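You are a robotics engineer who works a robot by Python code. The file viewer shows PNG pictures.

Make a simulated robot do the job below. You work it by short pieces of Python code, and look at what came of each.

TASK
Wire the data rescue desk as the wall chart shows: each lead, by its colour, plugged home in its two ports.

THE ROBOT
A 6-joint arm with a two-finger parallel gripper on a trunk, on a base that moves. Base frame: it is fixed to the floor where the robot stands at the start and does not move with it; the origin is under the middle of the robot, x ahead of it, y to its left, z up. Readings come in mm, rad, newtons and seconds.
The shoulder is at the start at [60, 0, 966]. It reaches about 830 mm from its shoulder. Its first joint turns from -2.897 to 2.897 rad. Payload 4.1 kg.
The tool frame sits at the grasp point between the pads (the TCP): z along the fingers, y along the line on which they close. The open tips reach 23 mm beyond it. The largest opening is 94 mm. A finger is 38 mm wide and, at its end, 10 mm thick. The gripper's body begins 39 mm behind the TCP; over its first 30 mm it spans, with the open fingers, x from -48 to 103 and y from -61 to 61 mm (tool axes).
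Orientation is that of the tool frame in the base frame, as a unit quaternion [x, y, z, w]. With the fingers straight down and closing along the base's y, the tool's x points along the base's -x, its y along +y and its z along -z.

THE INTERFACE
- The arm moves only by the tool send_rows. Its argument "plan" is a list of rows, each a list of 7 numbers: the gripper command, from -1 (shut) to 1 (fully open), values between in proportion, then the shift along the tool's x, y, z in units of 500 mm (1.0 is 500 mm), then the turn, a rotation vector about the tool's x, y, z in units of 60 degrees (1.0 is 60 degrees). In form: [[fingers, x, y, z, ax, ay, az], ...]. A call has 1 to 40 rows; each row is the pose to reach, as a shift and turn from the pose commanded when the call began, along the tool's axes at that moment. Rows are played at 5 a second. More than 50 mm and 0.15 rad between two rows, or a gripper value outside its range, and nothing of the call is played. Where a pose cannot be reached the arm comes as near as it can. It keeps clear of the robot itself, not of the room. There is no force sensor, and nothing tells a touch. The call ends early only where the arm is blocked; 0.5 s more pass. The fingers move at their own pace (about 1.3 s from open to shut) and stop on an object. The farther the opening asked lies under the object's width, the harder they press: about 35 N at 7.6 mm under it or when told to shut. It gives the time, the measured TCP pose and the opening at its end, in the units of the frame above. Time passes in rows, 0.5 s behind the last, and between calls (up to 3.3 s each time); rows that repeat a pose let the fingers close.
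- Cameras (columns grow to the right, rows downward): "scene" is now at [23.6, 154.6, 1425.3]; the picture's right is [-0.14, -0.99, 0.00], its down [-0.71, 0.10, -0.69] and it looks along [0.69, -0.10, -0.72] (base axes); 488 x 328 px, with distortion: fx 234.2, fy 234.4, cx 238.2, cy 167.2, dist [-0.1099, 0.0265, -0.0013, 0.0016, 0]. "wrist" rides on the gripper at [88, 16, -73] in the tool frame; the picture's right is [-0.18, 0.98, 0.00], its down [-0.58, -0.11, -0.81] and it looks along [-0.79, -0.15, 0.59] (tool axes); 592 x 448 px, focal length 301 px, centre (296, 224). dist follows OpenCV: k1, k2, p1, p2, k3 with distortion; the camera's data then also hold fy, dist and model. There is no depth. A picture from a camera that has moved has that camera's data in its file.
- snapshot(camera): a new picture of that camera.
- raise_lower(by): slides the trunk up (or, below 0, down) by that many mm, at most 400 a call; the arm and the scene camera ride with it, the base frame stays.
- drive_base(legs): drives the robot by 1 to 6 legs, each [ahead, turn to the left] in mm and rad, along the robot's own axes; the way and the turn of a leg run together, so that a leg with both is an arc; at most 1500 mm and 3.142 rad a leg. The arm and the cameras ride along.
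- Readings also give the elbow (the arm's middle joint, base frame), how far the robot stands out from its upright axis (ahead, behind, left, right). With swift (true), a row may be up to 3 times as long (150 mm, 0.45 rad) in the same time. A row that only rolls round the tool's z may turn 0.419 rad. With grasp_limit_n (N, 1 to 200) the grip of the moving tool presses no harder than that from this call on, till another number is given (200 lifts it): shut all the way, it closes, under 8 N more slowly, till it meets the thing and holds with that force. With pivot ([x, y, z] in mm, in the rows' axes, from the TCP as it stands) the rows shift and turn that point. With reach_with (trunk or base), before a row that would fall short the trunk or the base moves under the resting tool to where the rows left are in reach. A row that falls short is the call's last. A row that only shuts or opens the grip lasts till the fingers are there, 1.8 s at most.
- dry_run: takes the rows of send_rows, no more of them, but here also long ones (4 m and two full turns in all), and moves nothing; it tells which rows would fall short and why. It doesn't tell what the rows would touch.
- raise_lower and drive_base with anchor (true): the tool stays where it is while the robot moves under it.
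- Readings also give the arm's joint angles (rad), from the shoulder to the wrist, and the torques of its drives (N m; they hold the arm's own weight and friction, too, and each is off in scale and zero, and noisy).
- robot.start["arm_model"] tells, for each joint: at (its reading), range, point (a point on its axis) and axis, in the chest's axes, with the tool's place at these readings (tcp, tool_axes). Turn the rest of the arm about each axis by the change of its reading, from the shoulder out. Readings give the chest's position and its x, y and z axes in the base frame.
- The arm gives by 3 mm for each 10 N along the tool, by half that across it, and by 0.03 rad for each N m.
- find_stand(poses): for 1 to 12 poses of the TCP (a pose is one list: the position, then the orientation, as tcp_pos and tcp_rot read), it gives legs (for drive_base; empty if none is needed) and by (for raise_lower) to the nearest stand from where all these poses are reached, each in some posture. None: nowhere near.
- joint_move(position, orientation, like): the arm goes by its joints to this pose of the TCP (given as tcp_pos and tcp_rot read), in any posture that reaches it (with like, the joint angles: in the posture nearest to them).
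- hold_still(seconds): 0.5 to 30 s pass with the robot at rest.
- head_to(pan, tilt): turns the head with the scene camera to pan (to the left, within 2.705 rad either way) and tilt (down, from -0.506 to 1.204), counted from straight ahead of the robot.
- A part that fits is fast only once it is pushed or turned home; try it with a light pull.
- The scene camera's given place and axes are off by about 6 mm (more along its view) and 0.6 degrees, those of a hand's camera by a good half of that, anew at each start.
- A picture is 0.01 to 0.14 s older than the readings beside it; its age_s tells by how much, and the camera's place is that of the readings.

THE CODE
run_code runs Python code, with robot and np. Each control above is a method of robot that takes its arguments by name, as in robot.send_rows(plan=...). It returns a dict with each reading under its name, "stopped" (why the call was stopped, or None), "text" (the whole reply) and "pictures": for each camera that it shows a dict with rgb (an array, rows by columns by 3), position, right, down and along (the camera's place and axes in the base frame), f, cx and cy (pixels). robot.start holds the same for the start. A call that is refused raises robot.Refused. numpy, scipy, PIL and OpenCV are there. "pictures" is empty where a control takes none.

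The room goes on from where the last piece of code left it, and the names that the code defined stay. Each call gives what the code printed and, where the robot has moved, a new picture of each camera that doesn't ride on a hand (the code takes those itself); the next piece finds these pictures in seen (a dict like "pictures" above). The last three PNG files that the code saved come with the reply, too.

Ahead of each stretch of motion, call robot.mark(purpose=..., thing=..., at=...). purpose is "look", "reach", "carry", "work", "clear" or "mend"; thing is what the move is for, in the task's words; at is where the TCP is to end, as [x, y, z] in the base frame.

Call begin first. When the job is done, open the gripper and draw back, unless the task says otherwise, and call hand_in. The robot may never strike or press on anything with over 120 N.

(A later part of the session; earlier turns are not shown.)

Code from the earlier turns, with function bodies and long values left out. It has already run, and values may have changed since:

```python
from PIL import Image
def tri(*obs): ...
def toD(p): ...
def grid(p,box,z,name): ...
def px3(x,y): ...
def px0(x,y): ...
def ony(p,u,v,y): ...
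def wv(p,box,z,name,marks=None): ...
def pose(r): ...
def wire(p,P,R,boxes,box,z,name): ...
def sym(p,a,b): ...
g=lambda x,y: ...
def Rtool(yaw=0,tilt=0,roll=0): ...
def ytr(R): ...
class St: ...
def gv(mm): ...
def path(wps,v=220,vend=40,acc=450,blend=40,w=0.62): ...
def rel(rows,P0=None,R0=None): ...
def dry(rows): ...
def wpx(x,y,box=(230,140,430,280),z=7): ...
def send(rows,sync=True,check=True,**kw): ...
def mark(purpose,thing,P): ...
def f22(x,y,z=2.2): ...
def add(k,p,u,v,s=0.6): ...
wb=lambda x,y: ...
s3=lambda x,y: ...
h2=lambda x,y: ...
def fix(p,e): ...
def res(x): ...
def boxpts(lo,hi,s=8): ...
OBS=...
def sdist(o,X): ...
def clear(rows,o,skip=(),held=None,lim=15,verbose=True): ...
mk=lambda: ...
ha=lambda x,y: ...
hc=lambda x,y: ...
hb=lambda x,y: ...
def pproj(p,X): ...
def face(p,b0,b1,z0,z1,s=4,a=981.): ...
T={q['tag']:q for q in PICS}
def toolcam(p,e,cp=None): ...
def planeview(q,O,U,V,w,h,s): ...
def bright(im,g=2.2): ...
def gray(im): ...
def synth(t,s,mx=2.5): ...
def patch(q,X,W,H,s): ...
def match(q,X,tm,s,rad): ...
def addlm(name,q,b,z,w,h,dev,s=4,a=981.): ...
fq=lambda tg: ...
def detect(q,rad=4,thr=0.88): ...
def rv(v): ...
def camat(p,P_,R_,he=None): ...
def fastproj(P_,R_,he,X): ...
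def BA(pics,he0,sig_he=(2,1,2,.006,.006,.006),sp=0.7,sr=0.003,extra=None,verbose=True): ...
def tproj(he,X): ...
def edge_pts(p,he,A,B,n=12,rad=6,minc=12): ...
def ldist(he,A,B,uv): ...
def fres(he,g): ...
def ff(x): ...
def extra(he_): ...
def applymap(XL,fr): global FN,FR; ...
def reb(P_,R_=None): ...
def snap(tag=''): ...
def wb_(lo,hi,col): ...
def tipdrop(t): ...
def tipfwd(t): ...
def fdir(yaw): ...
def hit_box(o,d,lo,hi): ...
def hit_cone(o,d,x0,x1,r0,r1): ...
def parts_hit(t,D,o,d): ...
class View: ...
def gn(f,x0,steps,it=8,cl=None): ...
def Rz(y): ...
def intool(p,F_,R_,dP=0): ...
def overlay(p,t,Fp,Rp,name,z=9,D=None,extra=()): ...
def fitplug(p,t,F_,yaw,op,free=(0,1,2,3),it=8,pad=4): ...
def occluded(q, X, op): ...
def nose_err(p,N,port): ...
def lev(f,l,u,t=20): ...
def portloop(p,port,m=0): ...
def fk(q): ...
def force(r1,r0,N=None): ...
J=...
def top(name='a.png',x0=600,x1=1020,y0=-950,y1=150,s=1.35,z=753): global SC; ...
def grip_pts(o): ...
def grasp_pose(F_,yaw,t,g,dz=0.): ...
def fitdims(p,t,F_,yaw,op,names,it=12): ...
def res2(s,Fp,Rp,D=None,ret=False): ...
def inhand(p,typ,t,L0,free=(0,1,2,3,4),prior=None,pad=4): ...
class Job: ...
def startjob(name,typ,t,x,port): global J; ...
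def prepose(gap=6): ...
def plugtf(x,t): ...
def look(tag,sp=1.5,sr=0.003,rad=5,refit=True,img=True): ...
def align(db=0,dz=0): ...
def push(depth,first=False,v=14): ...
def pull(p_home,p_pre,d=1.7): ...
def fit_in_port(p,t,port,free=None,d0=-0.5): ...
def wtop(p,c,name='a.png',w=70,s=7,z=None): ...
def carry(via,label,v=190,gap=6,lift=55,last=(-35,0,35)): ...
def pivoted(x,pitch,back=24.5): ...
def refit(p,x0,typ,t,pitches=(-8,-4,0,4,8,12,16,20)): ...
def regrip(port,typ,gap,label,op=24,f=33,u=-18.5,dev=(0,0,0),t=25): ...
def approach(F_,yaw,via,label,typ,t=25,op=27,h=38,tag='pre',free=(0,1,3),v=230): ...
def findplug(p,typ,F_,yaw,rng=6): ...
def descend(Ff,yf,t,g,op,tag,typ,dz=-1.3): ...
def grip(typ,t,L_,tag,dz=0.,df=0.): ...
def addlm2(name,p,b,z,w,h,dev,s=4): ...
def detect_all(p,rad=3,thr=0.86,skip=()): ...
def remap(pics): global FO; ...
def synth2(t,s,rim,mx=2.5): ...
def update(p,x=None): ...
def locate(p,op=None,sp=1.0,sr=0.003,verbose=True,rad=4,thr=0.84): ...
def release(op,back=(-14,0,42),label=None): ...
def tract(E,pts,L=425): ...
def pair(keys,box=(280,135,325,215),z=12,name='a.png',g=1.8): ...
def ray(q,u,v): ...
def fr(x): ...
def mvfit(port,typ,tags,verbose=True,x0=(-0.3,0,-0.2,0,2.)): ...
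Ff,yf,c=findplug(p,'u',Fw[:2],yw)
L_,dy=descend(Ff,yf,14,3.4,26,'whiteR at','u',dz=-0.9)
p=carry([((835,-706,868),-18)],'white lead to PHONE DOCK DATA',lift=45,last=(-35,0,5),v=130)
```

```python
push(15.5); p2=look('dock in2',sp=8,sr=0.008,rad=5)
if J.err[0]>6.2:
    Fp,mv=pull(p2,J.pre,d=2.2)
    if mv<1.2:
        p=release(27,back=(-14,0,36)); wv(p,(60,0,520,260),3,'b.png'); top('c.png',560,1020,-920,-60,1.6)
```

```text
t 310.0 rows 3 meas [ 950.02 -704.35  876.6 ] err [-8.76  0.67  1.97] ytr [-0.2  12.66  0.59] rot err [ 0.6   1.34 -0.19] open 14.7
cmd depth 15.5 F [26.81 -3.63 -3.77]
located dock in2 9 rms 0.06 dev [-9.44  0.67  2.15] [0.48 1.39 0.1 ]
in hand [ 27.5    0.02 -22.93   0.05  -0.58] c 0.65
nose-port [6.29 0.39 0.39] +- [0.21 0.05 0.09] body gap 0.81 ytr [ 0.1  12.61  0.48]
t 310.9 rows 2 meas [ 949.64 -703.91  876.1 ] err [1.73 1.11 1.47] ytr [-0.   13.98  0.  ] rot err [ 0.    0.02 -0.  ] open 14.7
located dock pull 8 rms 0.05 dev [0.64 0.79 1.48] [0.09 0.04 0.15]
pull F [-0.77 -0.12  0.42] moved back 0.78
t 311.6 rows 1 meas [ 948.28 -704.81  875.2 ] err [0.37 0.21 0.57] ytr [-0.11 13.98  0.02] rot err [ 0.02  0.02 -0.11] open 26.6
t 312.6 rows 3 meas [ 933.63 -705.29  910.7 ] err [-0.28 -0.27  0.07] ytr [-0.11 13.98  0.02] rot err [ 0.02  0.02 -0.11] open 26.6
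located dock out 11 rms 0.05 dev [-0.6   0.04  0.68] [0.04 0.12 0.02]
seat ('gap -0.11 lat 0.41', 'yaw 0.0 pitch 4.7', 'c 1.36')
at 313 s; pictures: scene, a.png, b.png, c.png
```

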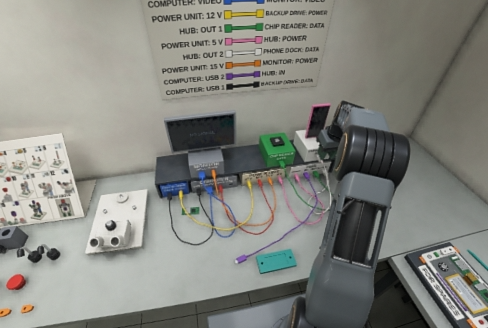

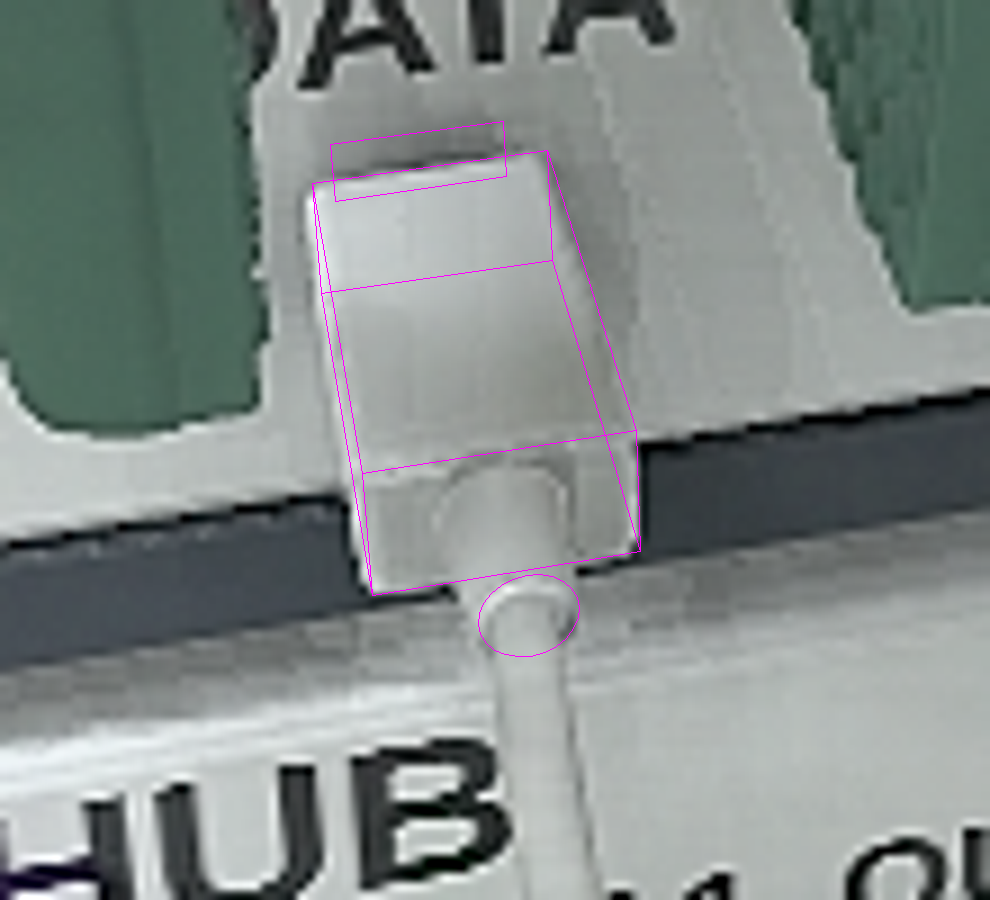

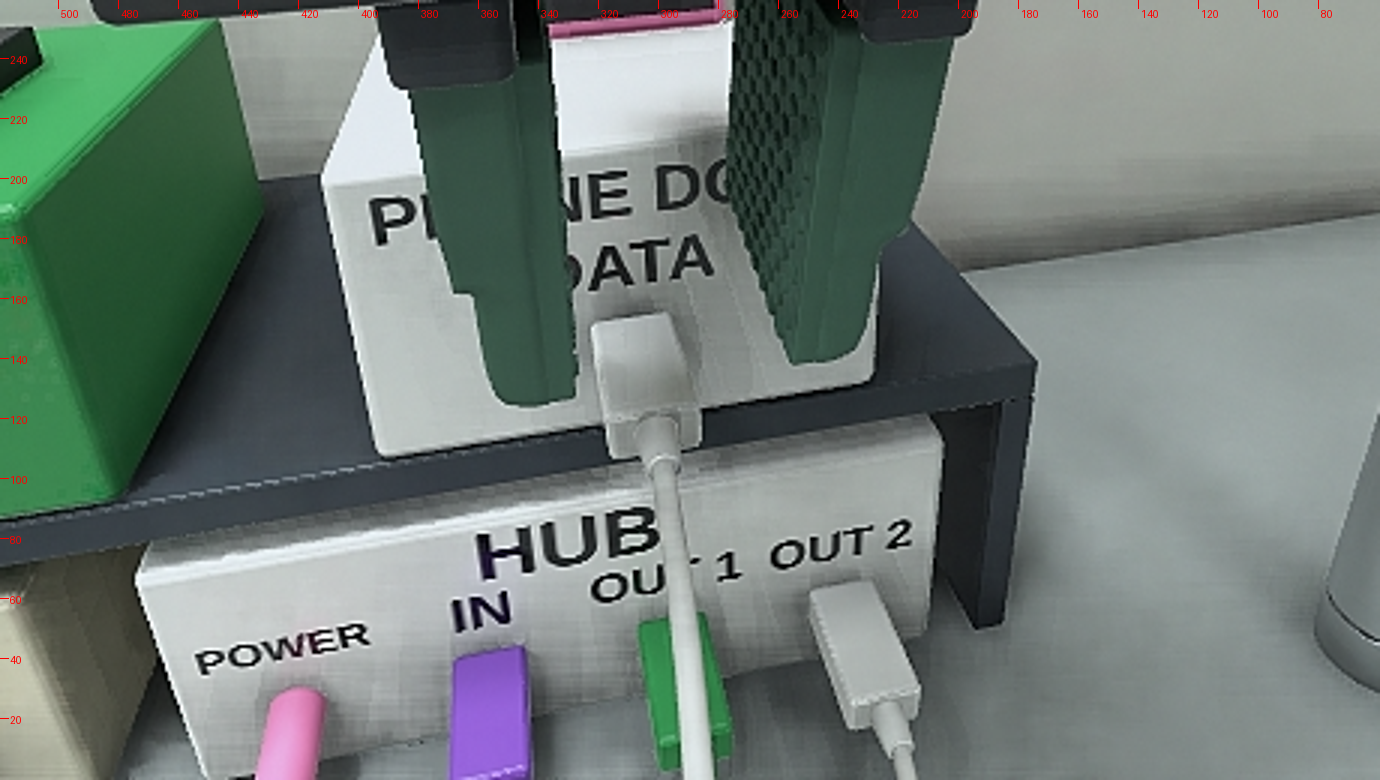

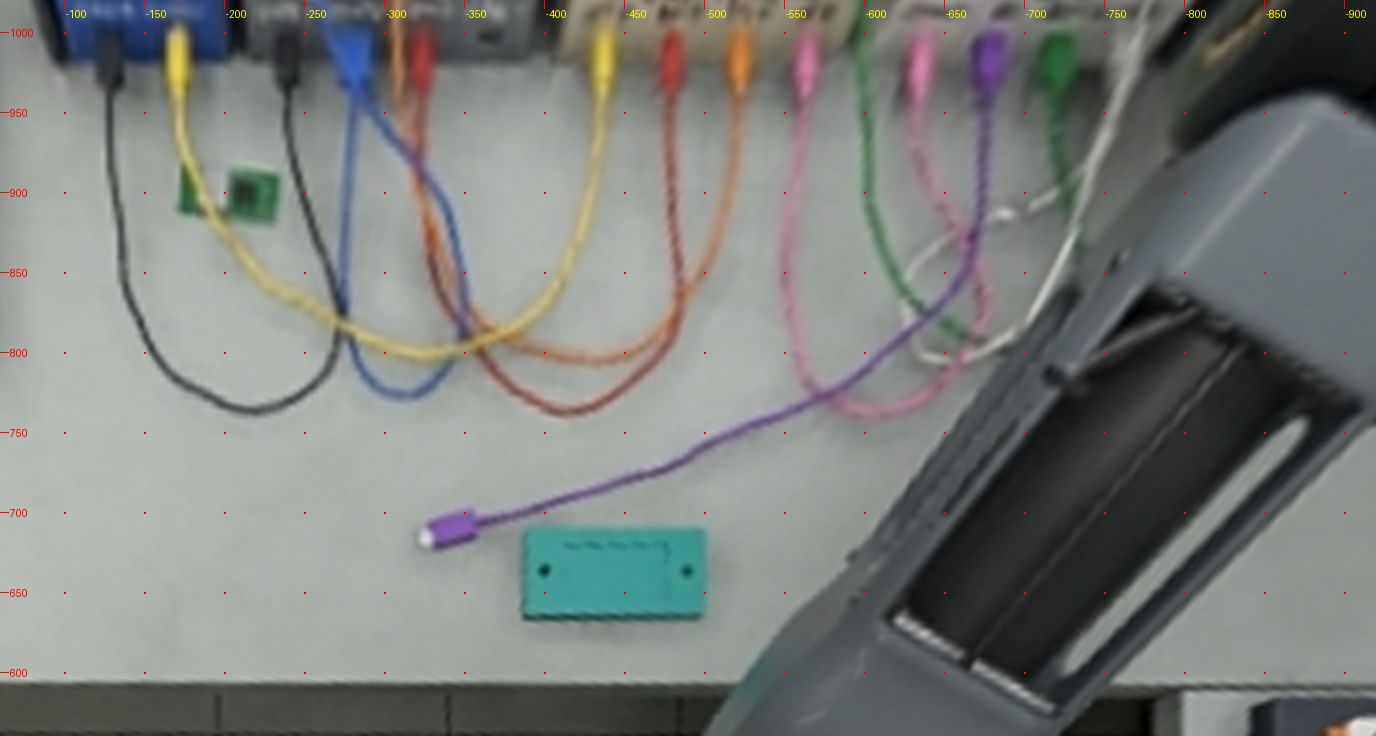

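```python
p=approach((681,-331),104,[((865,-660,925),15),((745,-430,880),80)],'purple lead',"u",t=15,op=26,h=34,tag='purpleL pre')
Ff,yf,c=findplug(p,'u',(681,-331),104)
```

```text
near: {}
t 316.4 rows 17 meas [ 687.62 -354.23  812.1 ] err [0.39 1.73 1.52] ytr [103.7   14.77  -0.17] rot err [-0.19 -0.22 -0.3 ] open 26.6
plug [ 679.6  -330.42  753.9 ] yaw 106.0 cost 0.52
at 316 s; pictures: scene, c.png, a.png, b.png
```

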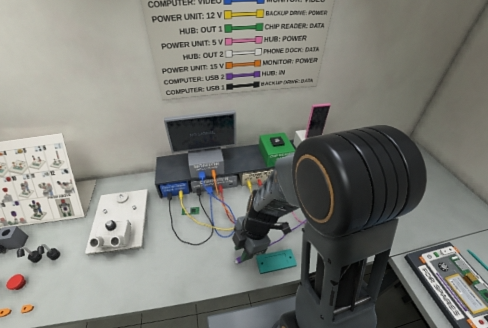

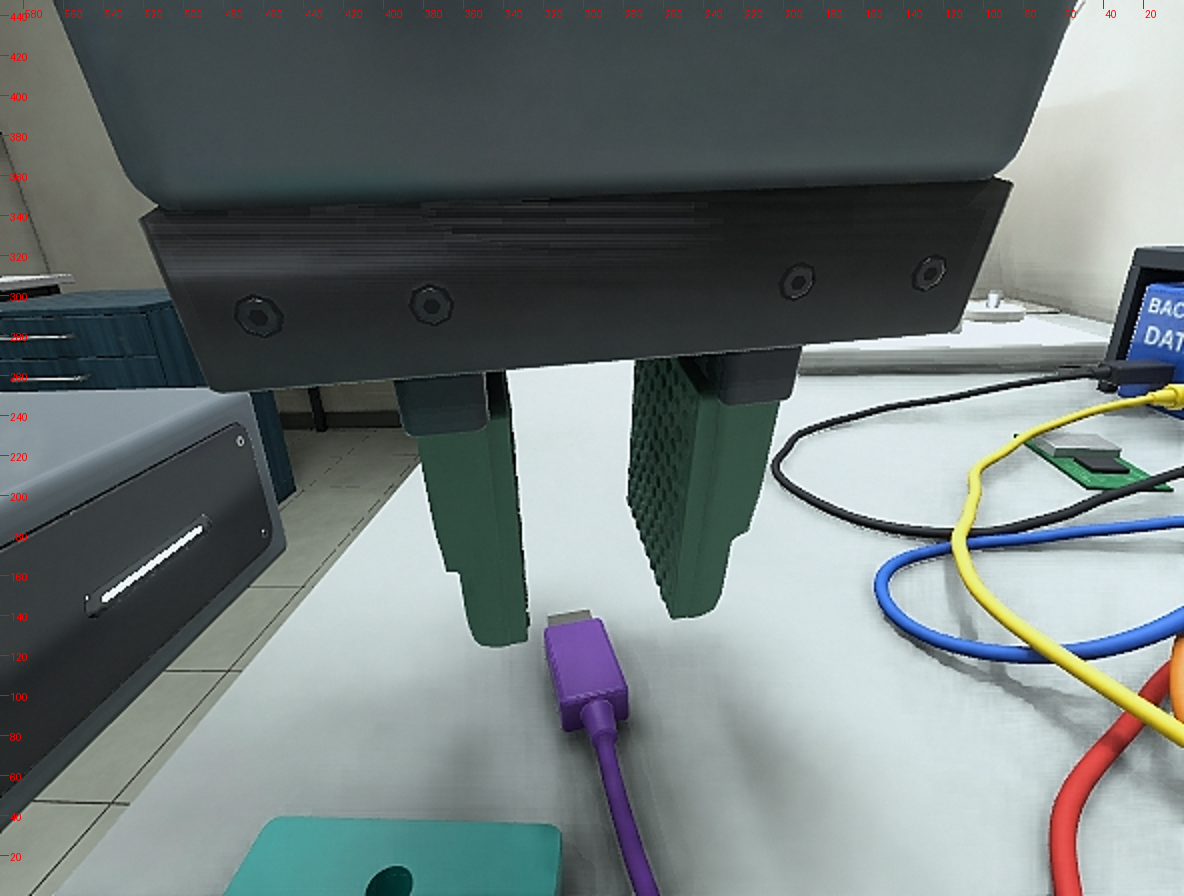

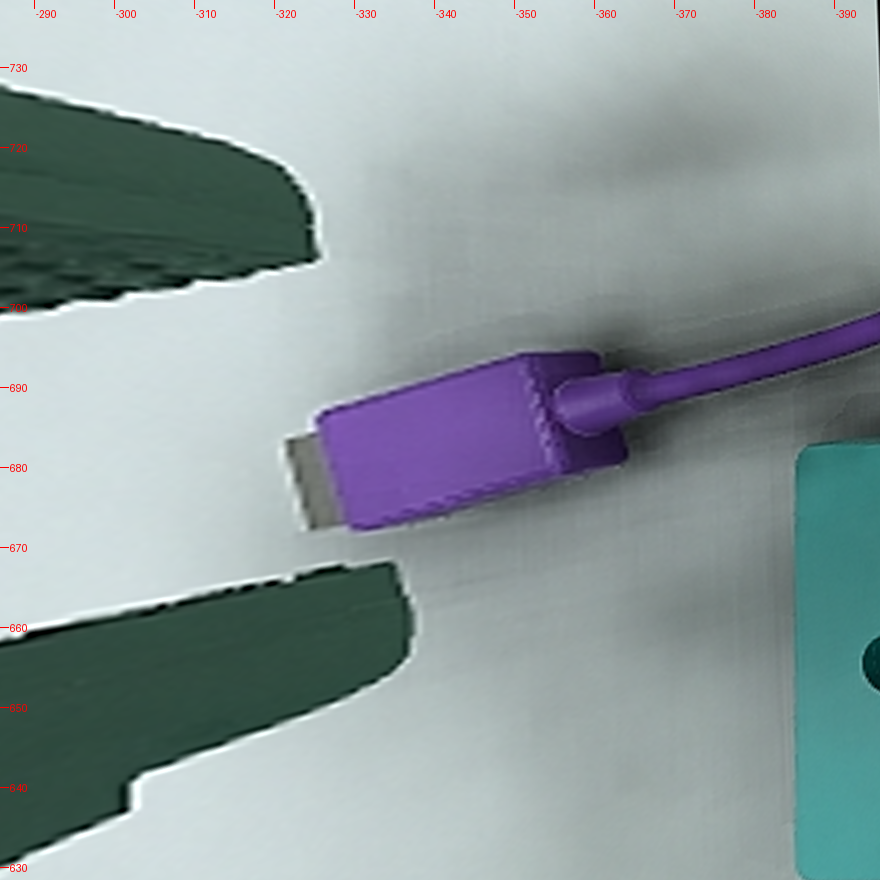

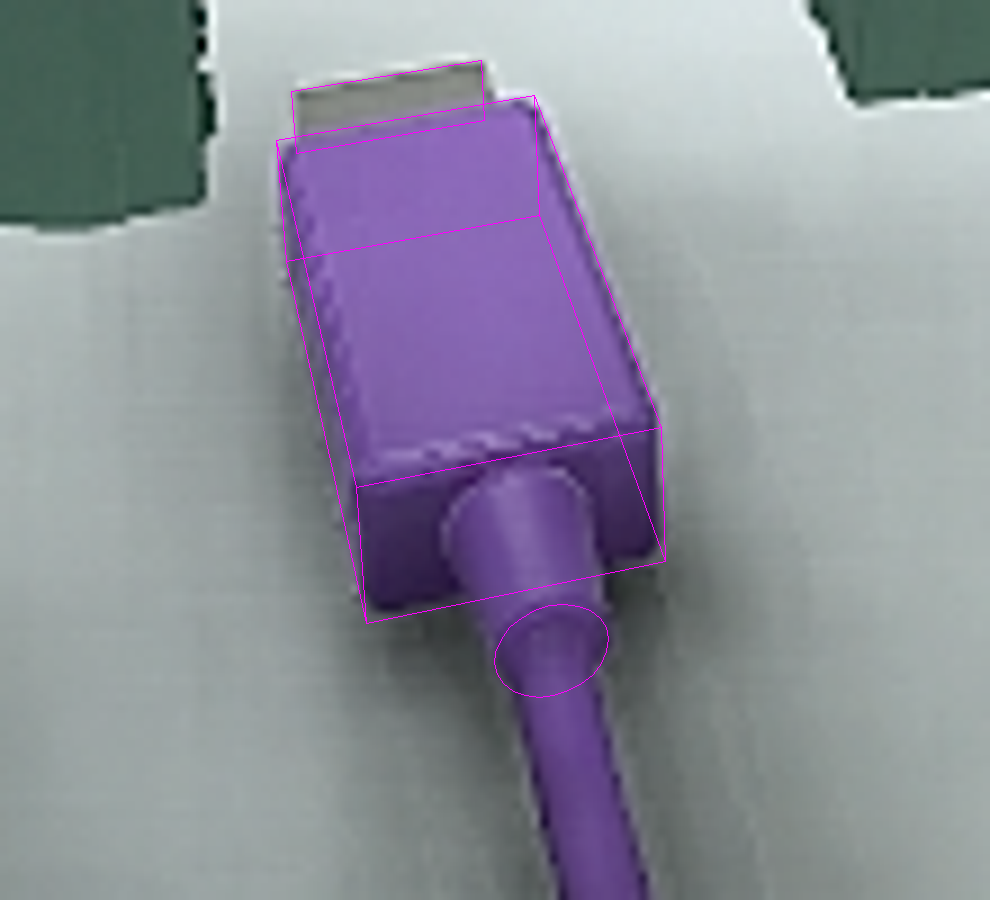

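```python
L_,dy=descend(Ff,yf,15,3.4,26,'purpleL at','u',dz=-0.9)
```

```text
t 317.3 rows 3 meas [ 688.37 -355.12  776.6 ] err [1.29 1.37 0.92] ytr [105.95  15.01   0.06] rot err [-0.01  0.06 -0.04] open 26.4
F [ 0.45 -1.9  -1.85]
in hand by size [ 28.08  -0.19 -23.63] by touch [ 27.12  -0.07 -23.13] g 3.40 dyaw -0.06 cost 0.73
at 317 s; pictures: scene, a.png
```

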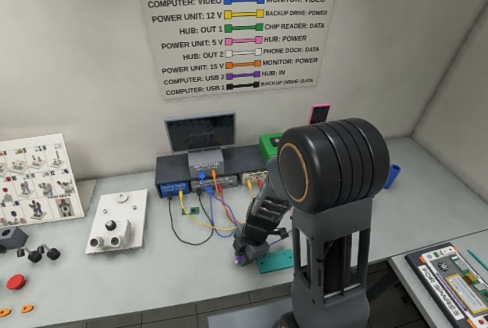

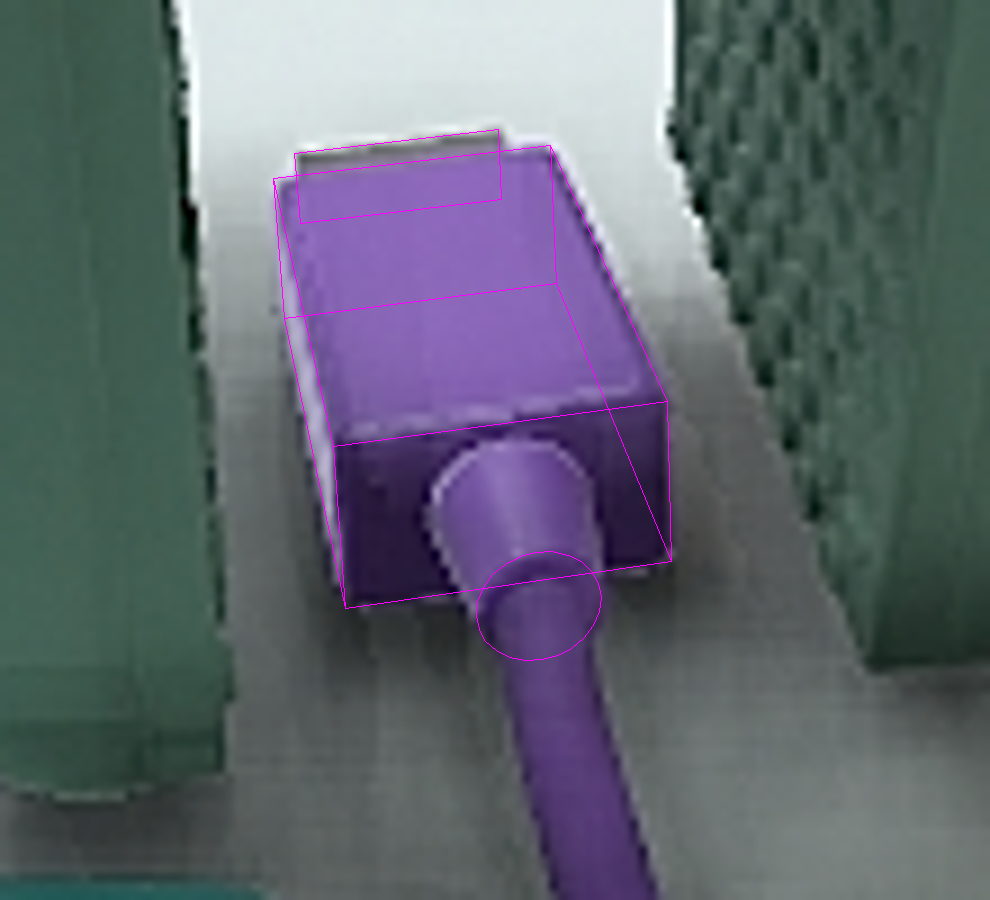

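```python
x=grip('u',15,L_,'purpleL grip')
```

```text
t 318.0 rows 1 meas [ 688.59 -355.09  776.6 ] err [1.44 1.38 0.92] ytr [105.98  14.9    0.26] rot err [-0.17  0.22 -0.01] open 14.8
F [-1.36  1.27  0.87]
fit [ 27.37   0.08 -23.13  -0.08   0.  ] c 0.94
at 318 s; pictures: scene, a.png
```

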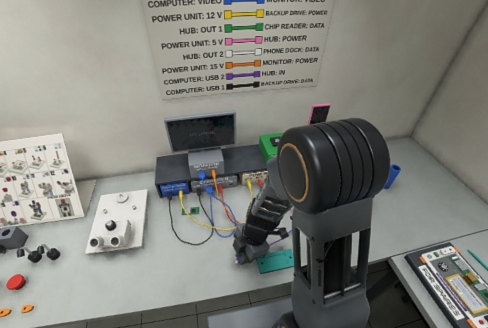

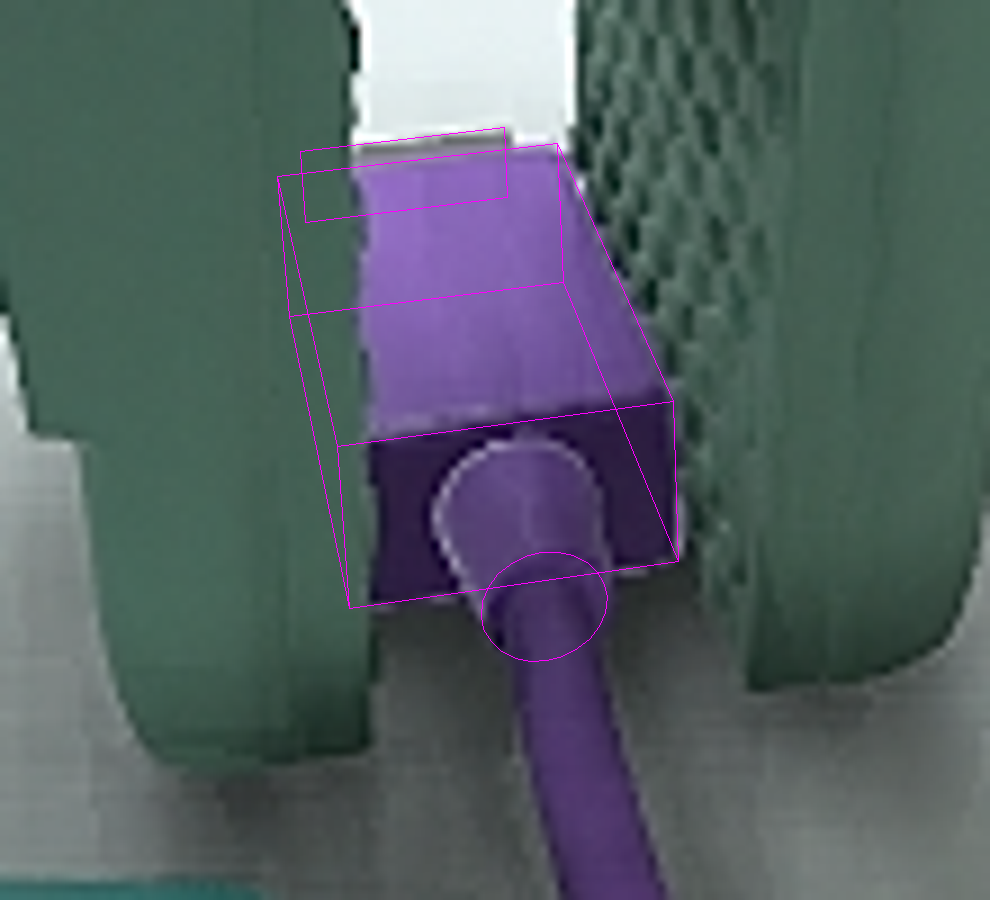

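```python
startjob('purple','u',15,[27.5,0.05,-23.13,-0.08,0],'USB2')
print(prepose(6))
p=carry([((770,-385,850),45),((860,-375,850),5)],'purple lead to COMPUTER USB 2',lift=45,last=(-30,-2,36))
```

```text
[ 936.72 -366.23  793.01]
near: {('fing', 'teal'): (10.1, 1), ('fing', 'table'): (4.0, 1), ('bump', 'rack'): (11.6, 21), ('bump', 'mon'): (8.9, 21)}
t 322.6 rows 21 meas [ 938.51 -366.7   794.  ] err [ 1.79 -0.47  0.99] ytr [-0.12 15.   -0.15] rot err [-0.15 -0.   -0.12] open 14.8
located USB2 pre 13 rms 0.09 dev [-0.36  0.31  1.12] [-0.14  0.05  0.  ]
in hand [ 27.5   -0.51 -23.23  -0.75  -0.06] c 0.56
nose-port [-6.08 -0.05  0.29] +- [0.07 0.05 0.03] body gap 13.18 ytr [ 0.   14.95 -0.14]
at 323 s; pictures: scene, a.png, b.png
```

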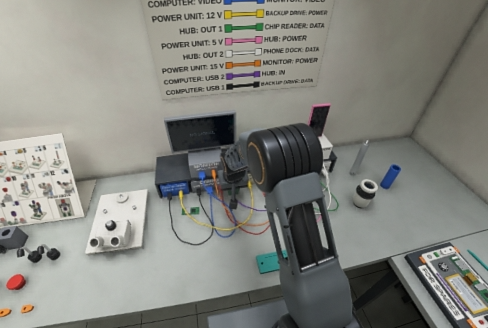

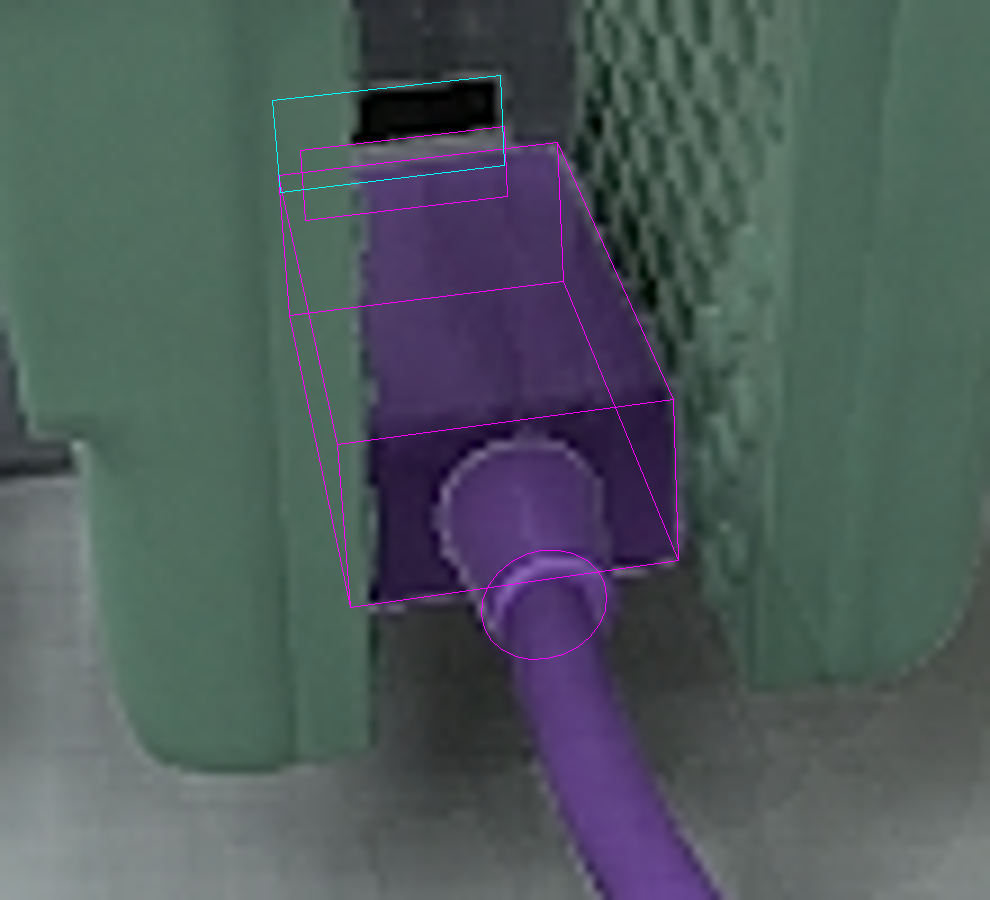

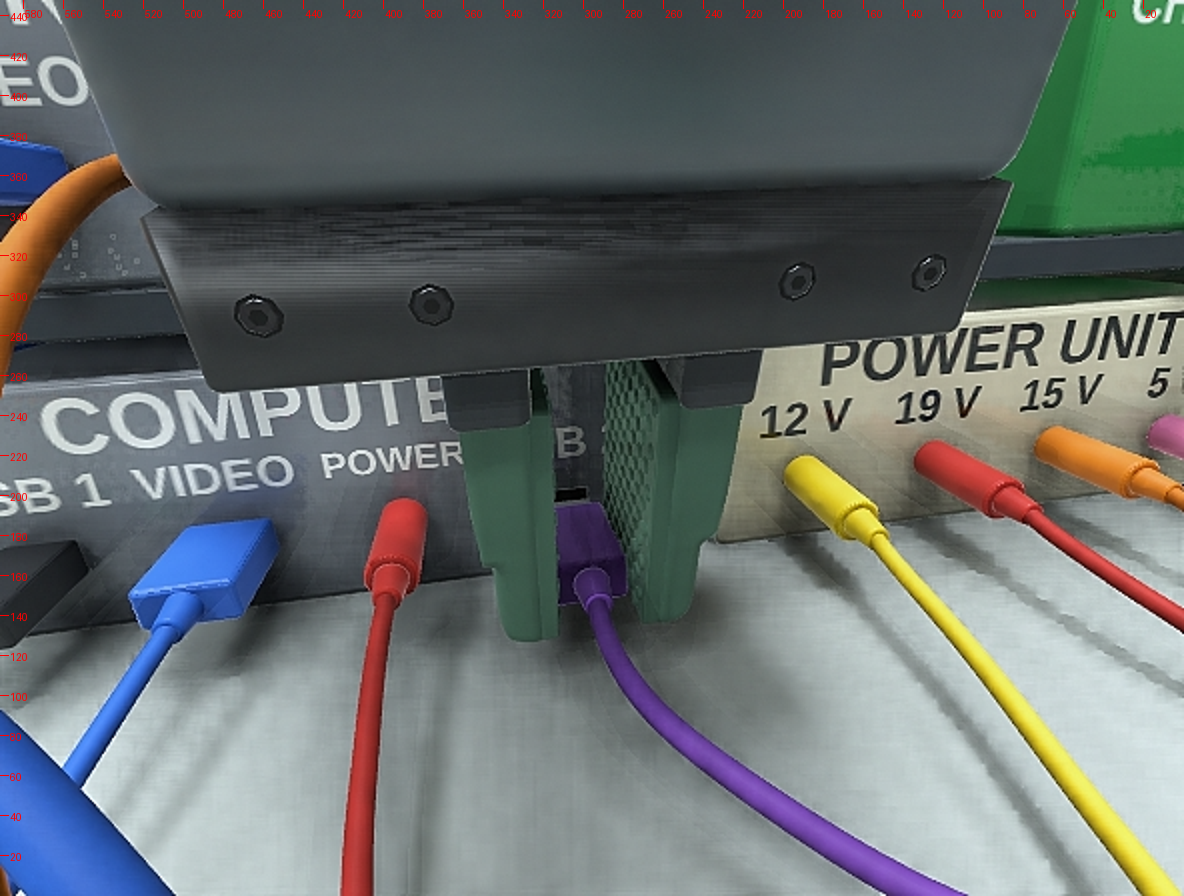

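```python
for free in [(1,),(1,3),(1,2,3),(0,1,3)]:
    x,c,tf=inhand(p,'u',15,[27.5,0.05,-23.13,-0.08,0],free=free); print(free,x,c)
update(p,[27.5,-0.2,-23.15,-0.1,0])
```

```text
(1,) [ 27.5   -0.09 -23.13  -0.08   0.  ] 0.5654492519041495
(1, 3) [ 27.5   -0.33 -23.13  -0.45   0.  ] 0.5637824610968758
(1, 2, 3) [ 27.5   -0.55 -23.23  -0.82   0.  ] 0.5595144383286863
(0, 1, 3) [ 27.29  -0.37 -23.13  -0.57   0.  ] 0.5574691601611809
nose-port [-6.08 -0.31  0.27] [0.07 0.05 0.03]
at 323 s; pictures: b.png
```

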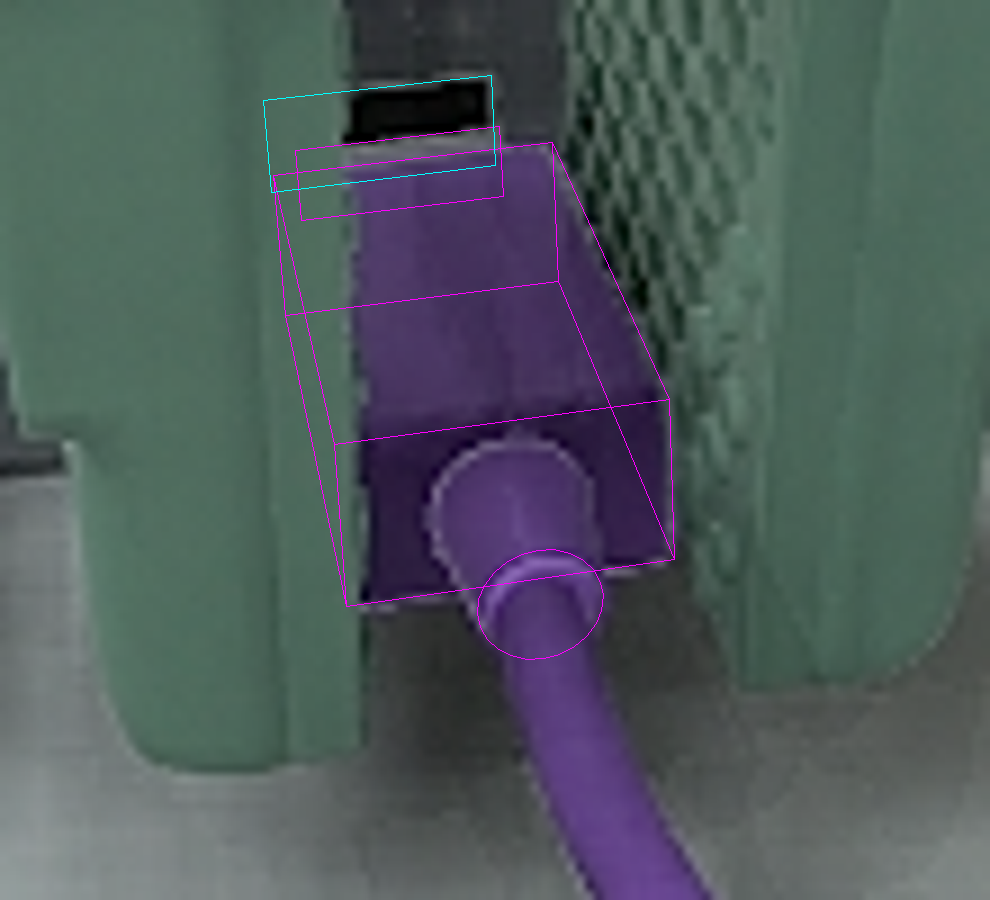

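```python
update(p,[27.5,-0.1,-23.15,-0.1,0]); align(dz=-0.1)
r=push(8,True); p1=look('USB2 in',sp=4,sr=0.006)
```

```text
nose-port [-6.08 -0.21  0.27] [0.07 0.05 0.03]
t 324.2 rows 6 meas [ 948.35 -366.37  793.6 ] err [-2.45 -0.35  0.96] ytr [-0.13 14.87 -0.25] rot err [-0.25  0.13 -0.13] open 14.8
cmd depth 8 F [ 8.55 -0.29 -3.65]
located USB2 in 14 rms 0.08 dev [-2.93  0.21  1.94] [-0.2   0.52  0.05]
in hand [ 27.5    0.01 -23.19  -0.03  -0.45] c 0.58
nose-port [ 5.24 -0.1   0.44] +- [0.12 0.04 0.04] body gap 1.86 ytr [ 0.05 14.48 -0.2 ]
at 324 s; pictures: scene, b.png, a.png
```

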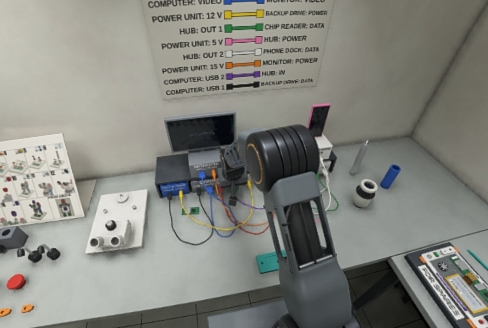

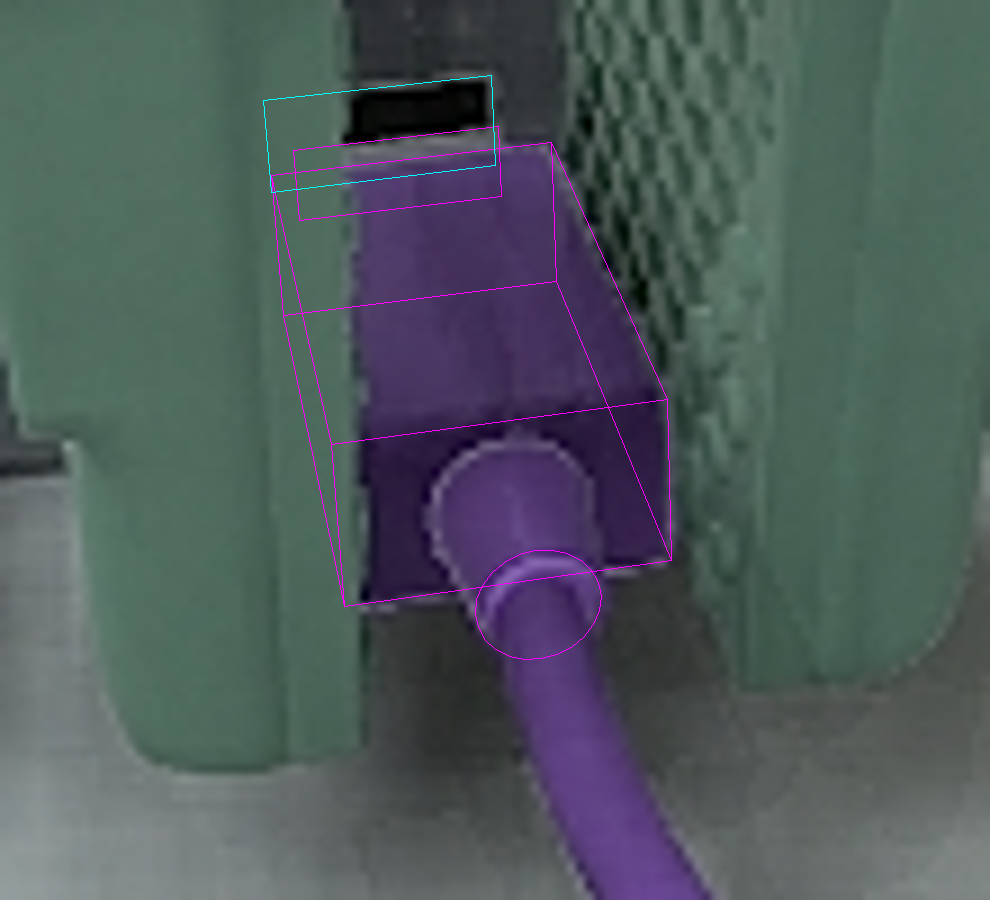

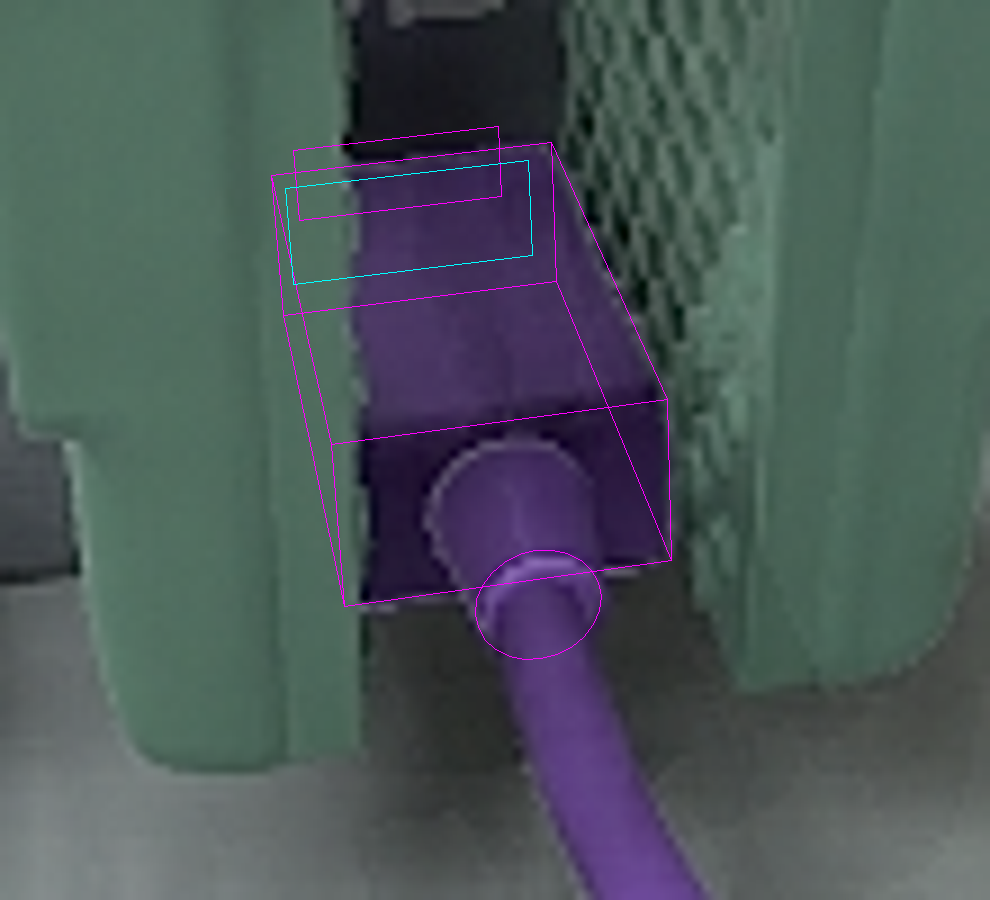

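```python
r=push(15.5); p2=look('USB2 home',sp=8,sr=0.008)
```

```text
t 324.9 rows 3 meas [ 951.8  -365.55  795.3 ] err [-6.5   0.48  2.66] ytr [-0.15 14.17 -0.25] rot err [-0.24  0.83 -0.15] open 14.8
cmd depth 15.5 F [21.06 -1.25 -5.64]
located USB2 home 14 rms 0.07 dev [-8.71  0.27  2.25] [-0.21  1.11 -0.01]
in hand [ 27.5   -0.35 -23.17  -0.66  -0.28] c 0.48
nose-port [ 6.72 -0.08  0.4 ] +- [0.12 0.03 0.05] body gap 0.38 ytr [-0.01 13.89 -0.21]
at 325 s; pictures: scene, a.png
```

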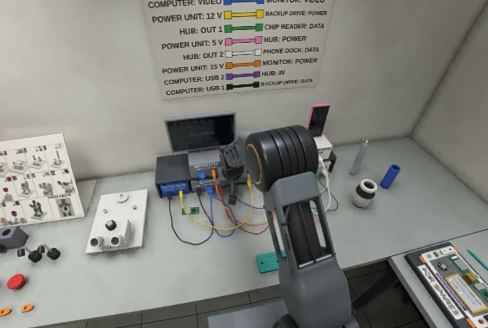

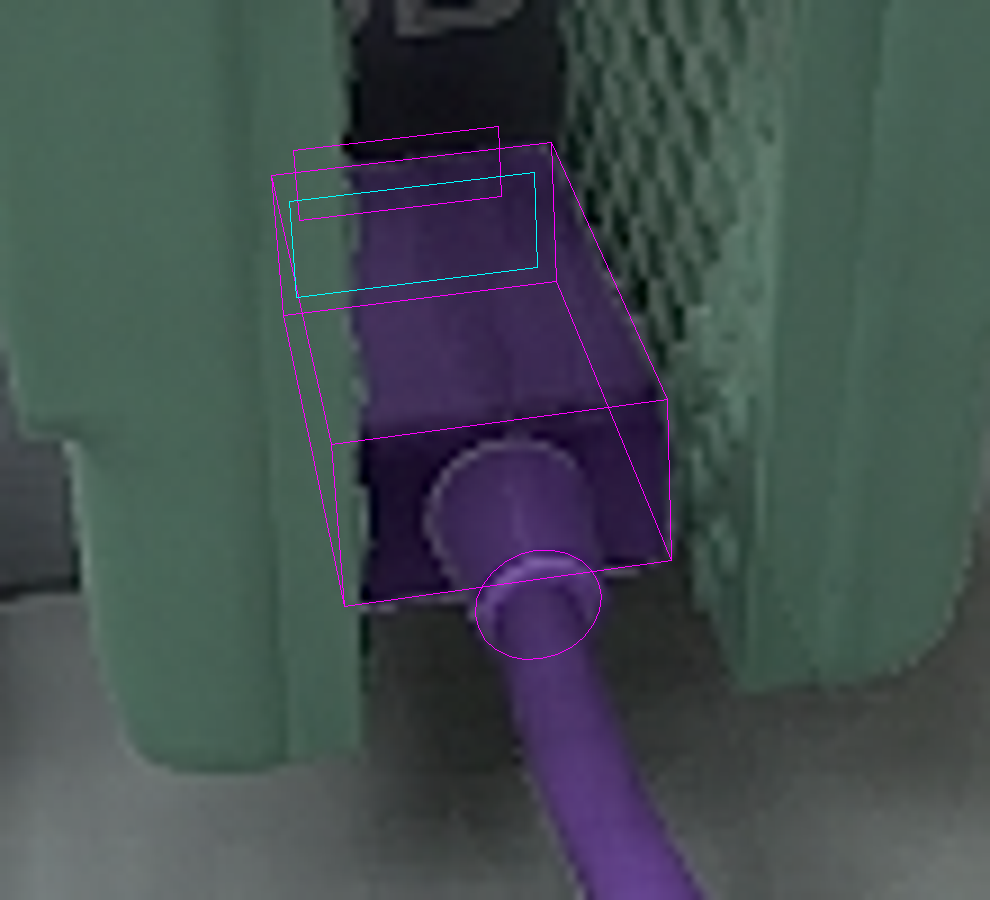

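```python
print(pull(p2,J.pre,d=2.2))
```

```text
t 325.6 rows 2 meas [ 950.57 -365.76  794.7 ] err [2.81 0.27 2.06] ytr [-0.11 15.25 -0.08] rot err [-0.08 -0.25 -0.11] open 14.8
located USB2 pull 14 rms 0.08 dev [1.3  0.21 1.76] [-0.11  0.16  0.01]
pull F [-3.86 -1.68  1.05] moved back 0.54
(np.float64(-3.861243719417493), np.float64(0.5419375080415421))
at 326 s; pictures: scene
```

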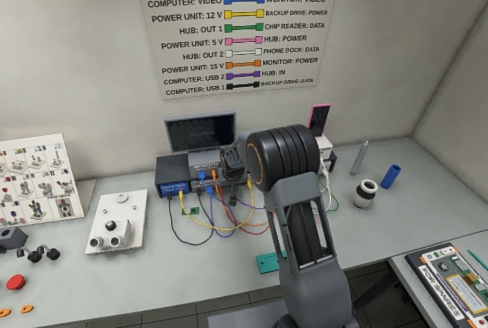

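```python
p=release(27,back=(-22,-3,42)); wv(p,(0,0,592,448),2,'b.png')
print(mvfit('12V','b',['12V out','USB2 pre','USB2 out']))
```

```text
t 326.3 rows 1 meas [ 948.86 -365.81  794.1 ] err [1.1  0.22 1.46] ytr [-0.09 14.93  0.09] rot err [ 0.09  0.07 -0.09] open 26.9
t 327.4 rows 3 meas [ 926.6  -369.71  836.5 ] err [ 0.84 -0.68  1.86] ytr [ 0.04 14.94  0.19] rot err [0.19 0.06 0.04] open 26.9
located USB2 out 20 rms 0.09 dev [-1.01 -0.5   1.79] [0.02 0.18 0.1 ]
seat ('gap -0.07 lat -0.16', 'yaw -0.3 pitch 0.8', 'c 0.54')
12V ['12V out', 'USB2 pre', 'USB2 out'] gap 1.00 lat -0.15 dz 0.25 yaw -0.4 pitch 3.7 c 1.36
(array([-1.  , -0.15,  0.25, -0.43,  3.66]), [(array([-28.41,   0.39,  73.06]), array([[-0.98, -0.01, -0.18],
       [-0.01,  1.  ,  0.  ],
       [ 0.18,  0.  , -0.98]])), (array([-32.26, -68.82,  32.8 ]), array([[-0.98, -0.01, -0.2 ],
       [-0.01,  1.  , -0.  ],
       [ 0.2 , -0.  , -0.98]])), (array([-32.69, -65.38,  76.39]), array([[-0.98, -0.01, -0.19],
       [-0.01,  1.  ,  0.  ],
       [ 0.19,  0.  , -0.98]]))])
at 327 s; pictures: scene, a.png, b.png
```

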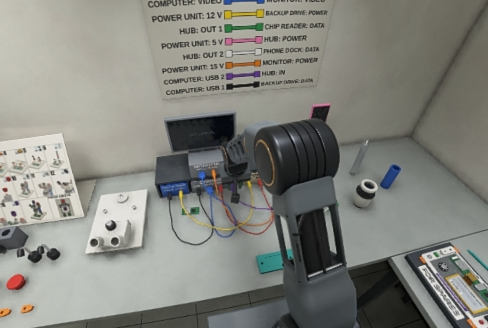

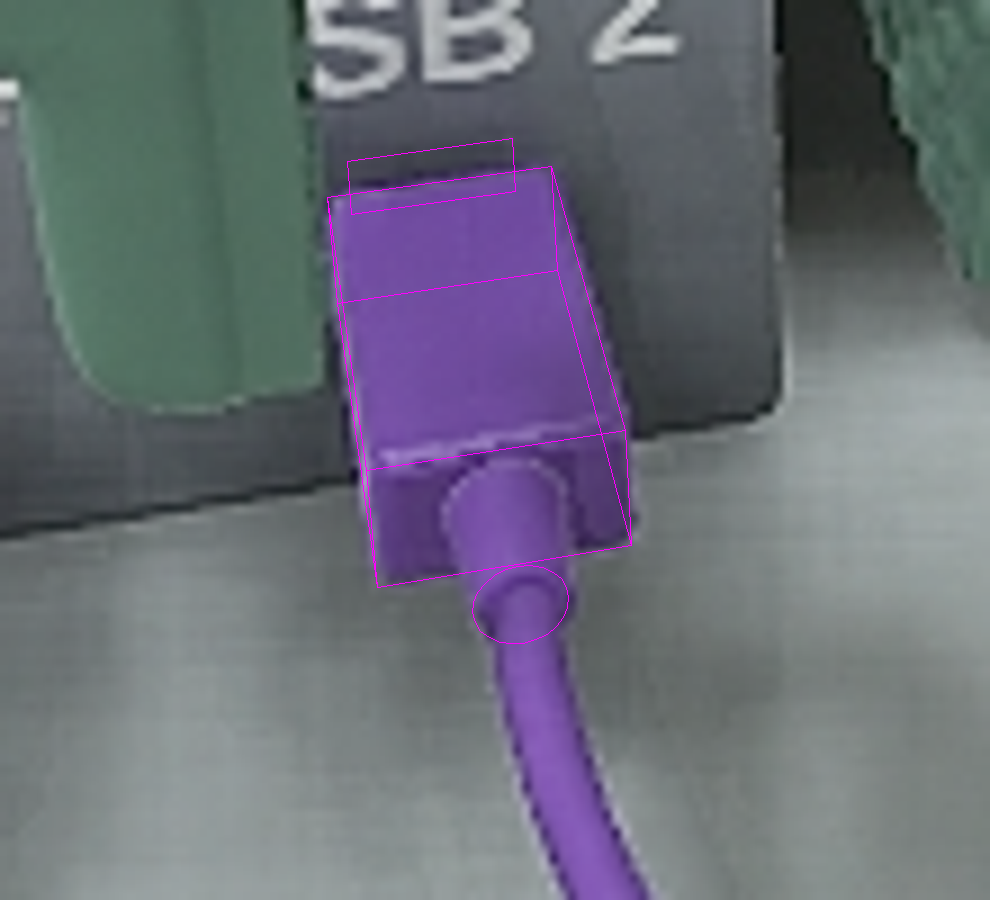

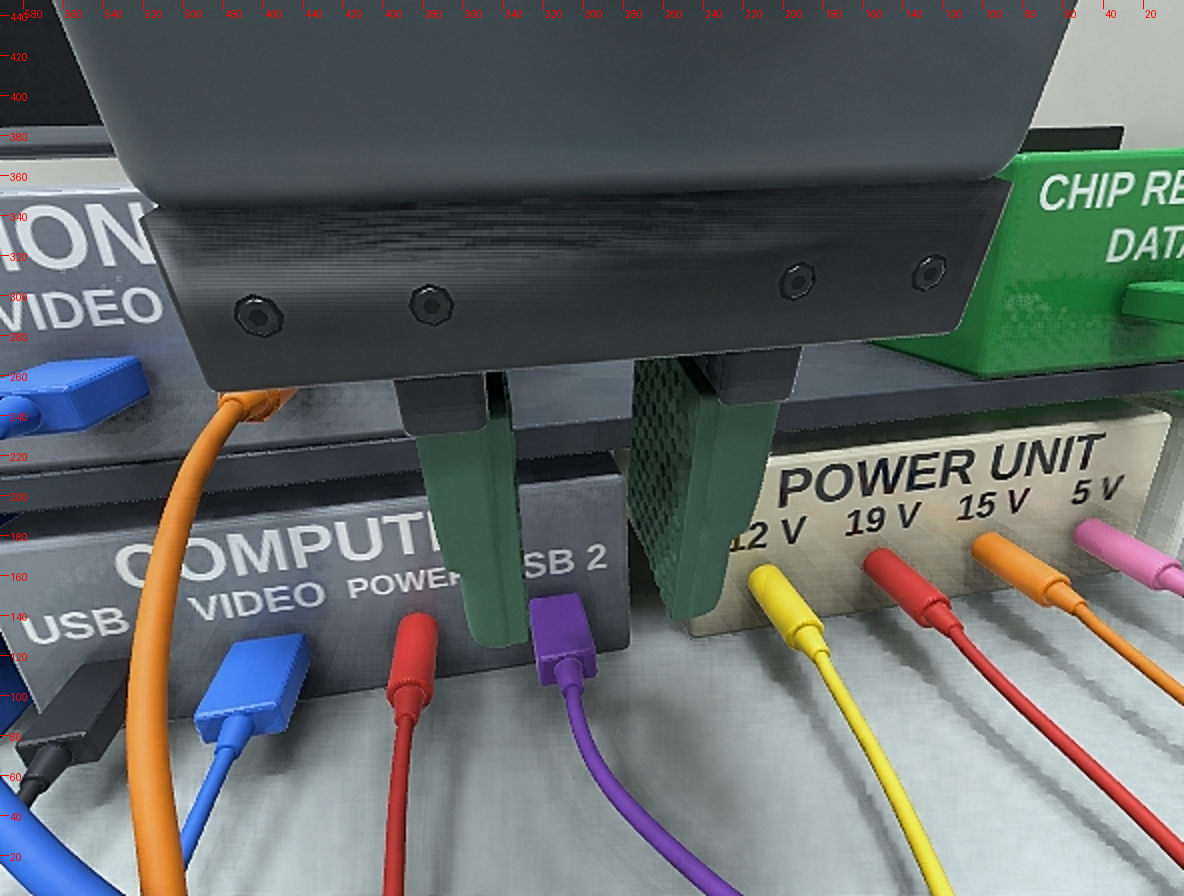

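```python
print(OBS)
wv(T['USB2 home'],(0,140,230,260),6,'a.png')
top('b.png',680,1000,-820,-100,2.0)
```

```text
{'lens': ('cyl', 805, -814, 32, 848), 'rod': ('cyl', 951, -880, 13, 928), 'rack': ('box', (976.5, -796, 750), (1125, -94, 832)), 'mon': ('box', (976.5, -342, 832), (1125, -219, 897)), 'screen': ('box', (1038, -400, 900), (1065, -165, 1045)), 'chipr': ('box', (976.5, -606, 832), (1125, -499, 905)), 'dock': ('box', (976.5, -758, 832), (1125, -651, 895)), 'phone': ('box', (1025, -740, 890), (1070, -670, 1030)), 'head': ('box', (748, -10, 772), (875, 92, 845)), 'wbase': ('box', (780, -48, 750), (1025, 130, 775)), 'pegs': ('box', (865, -20, 750), (1010, 105, 805)), 'teal': ('box', (630, -503, 750), (685, -385, 761)), 'chip': ('box', (882, -236, 750), (920, -170, 758)), 'tube': ('cyl', 863, -978, 19, 850)}
at 327 s; pictures: a.png, b.png
```

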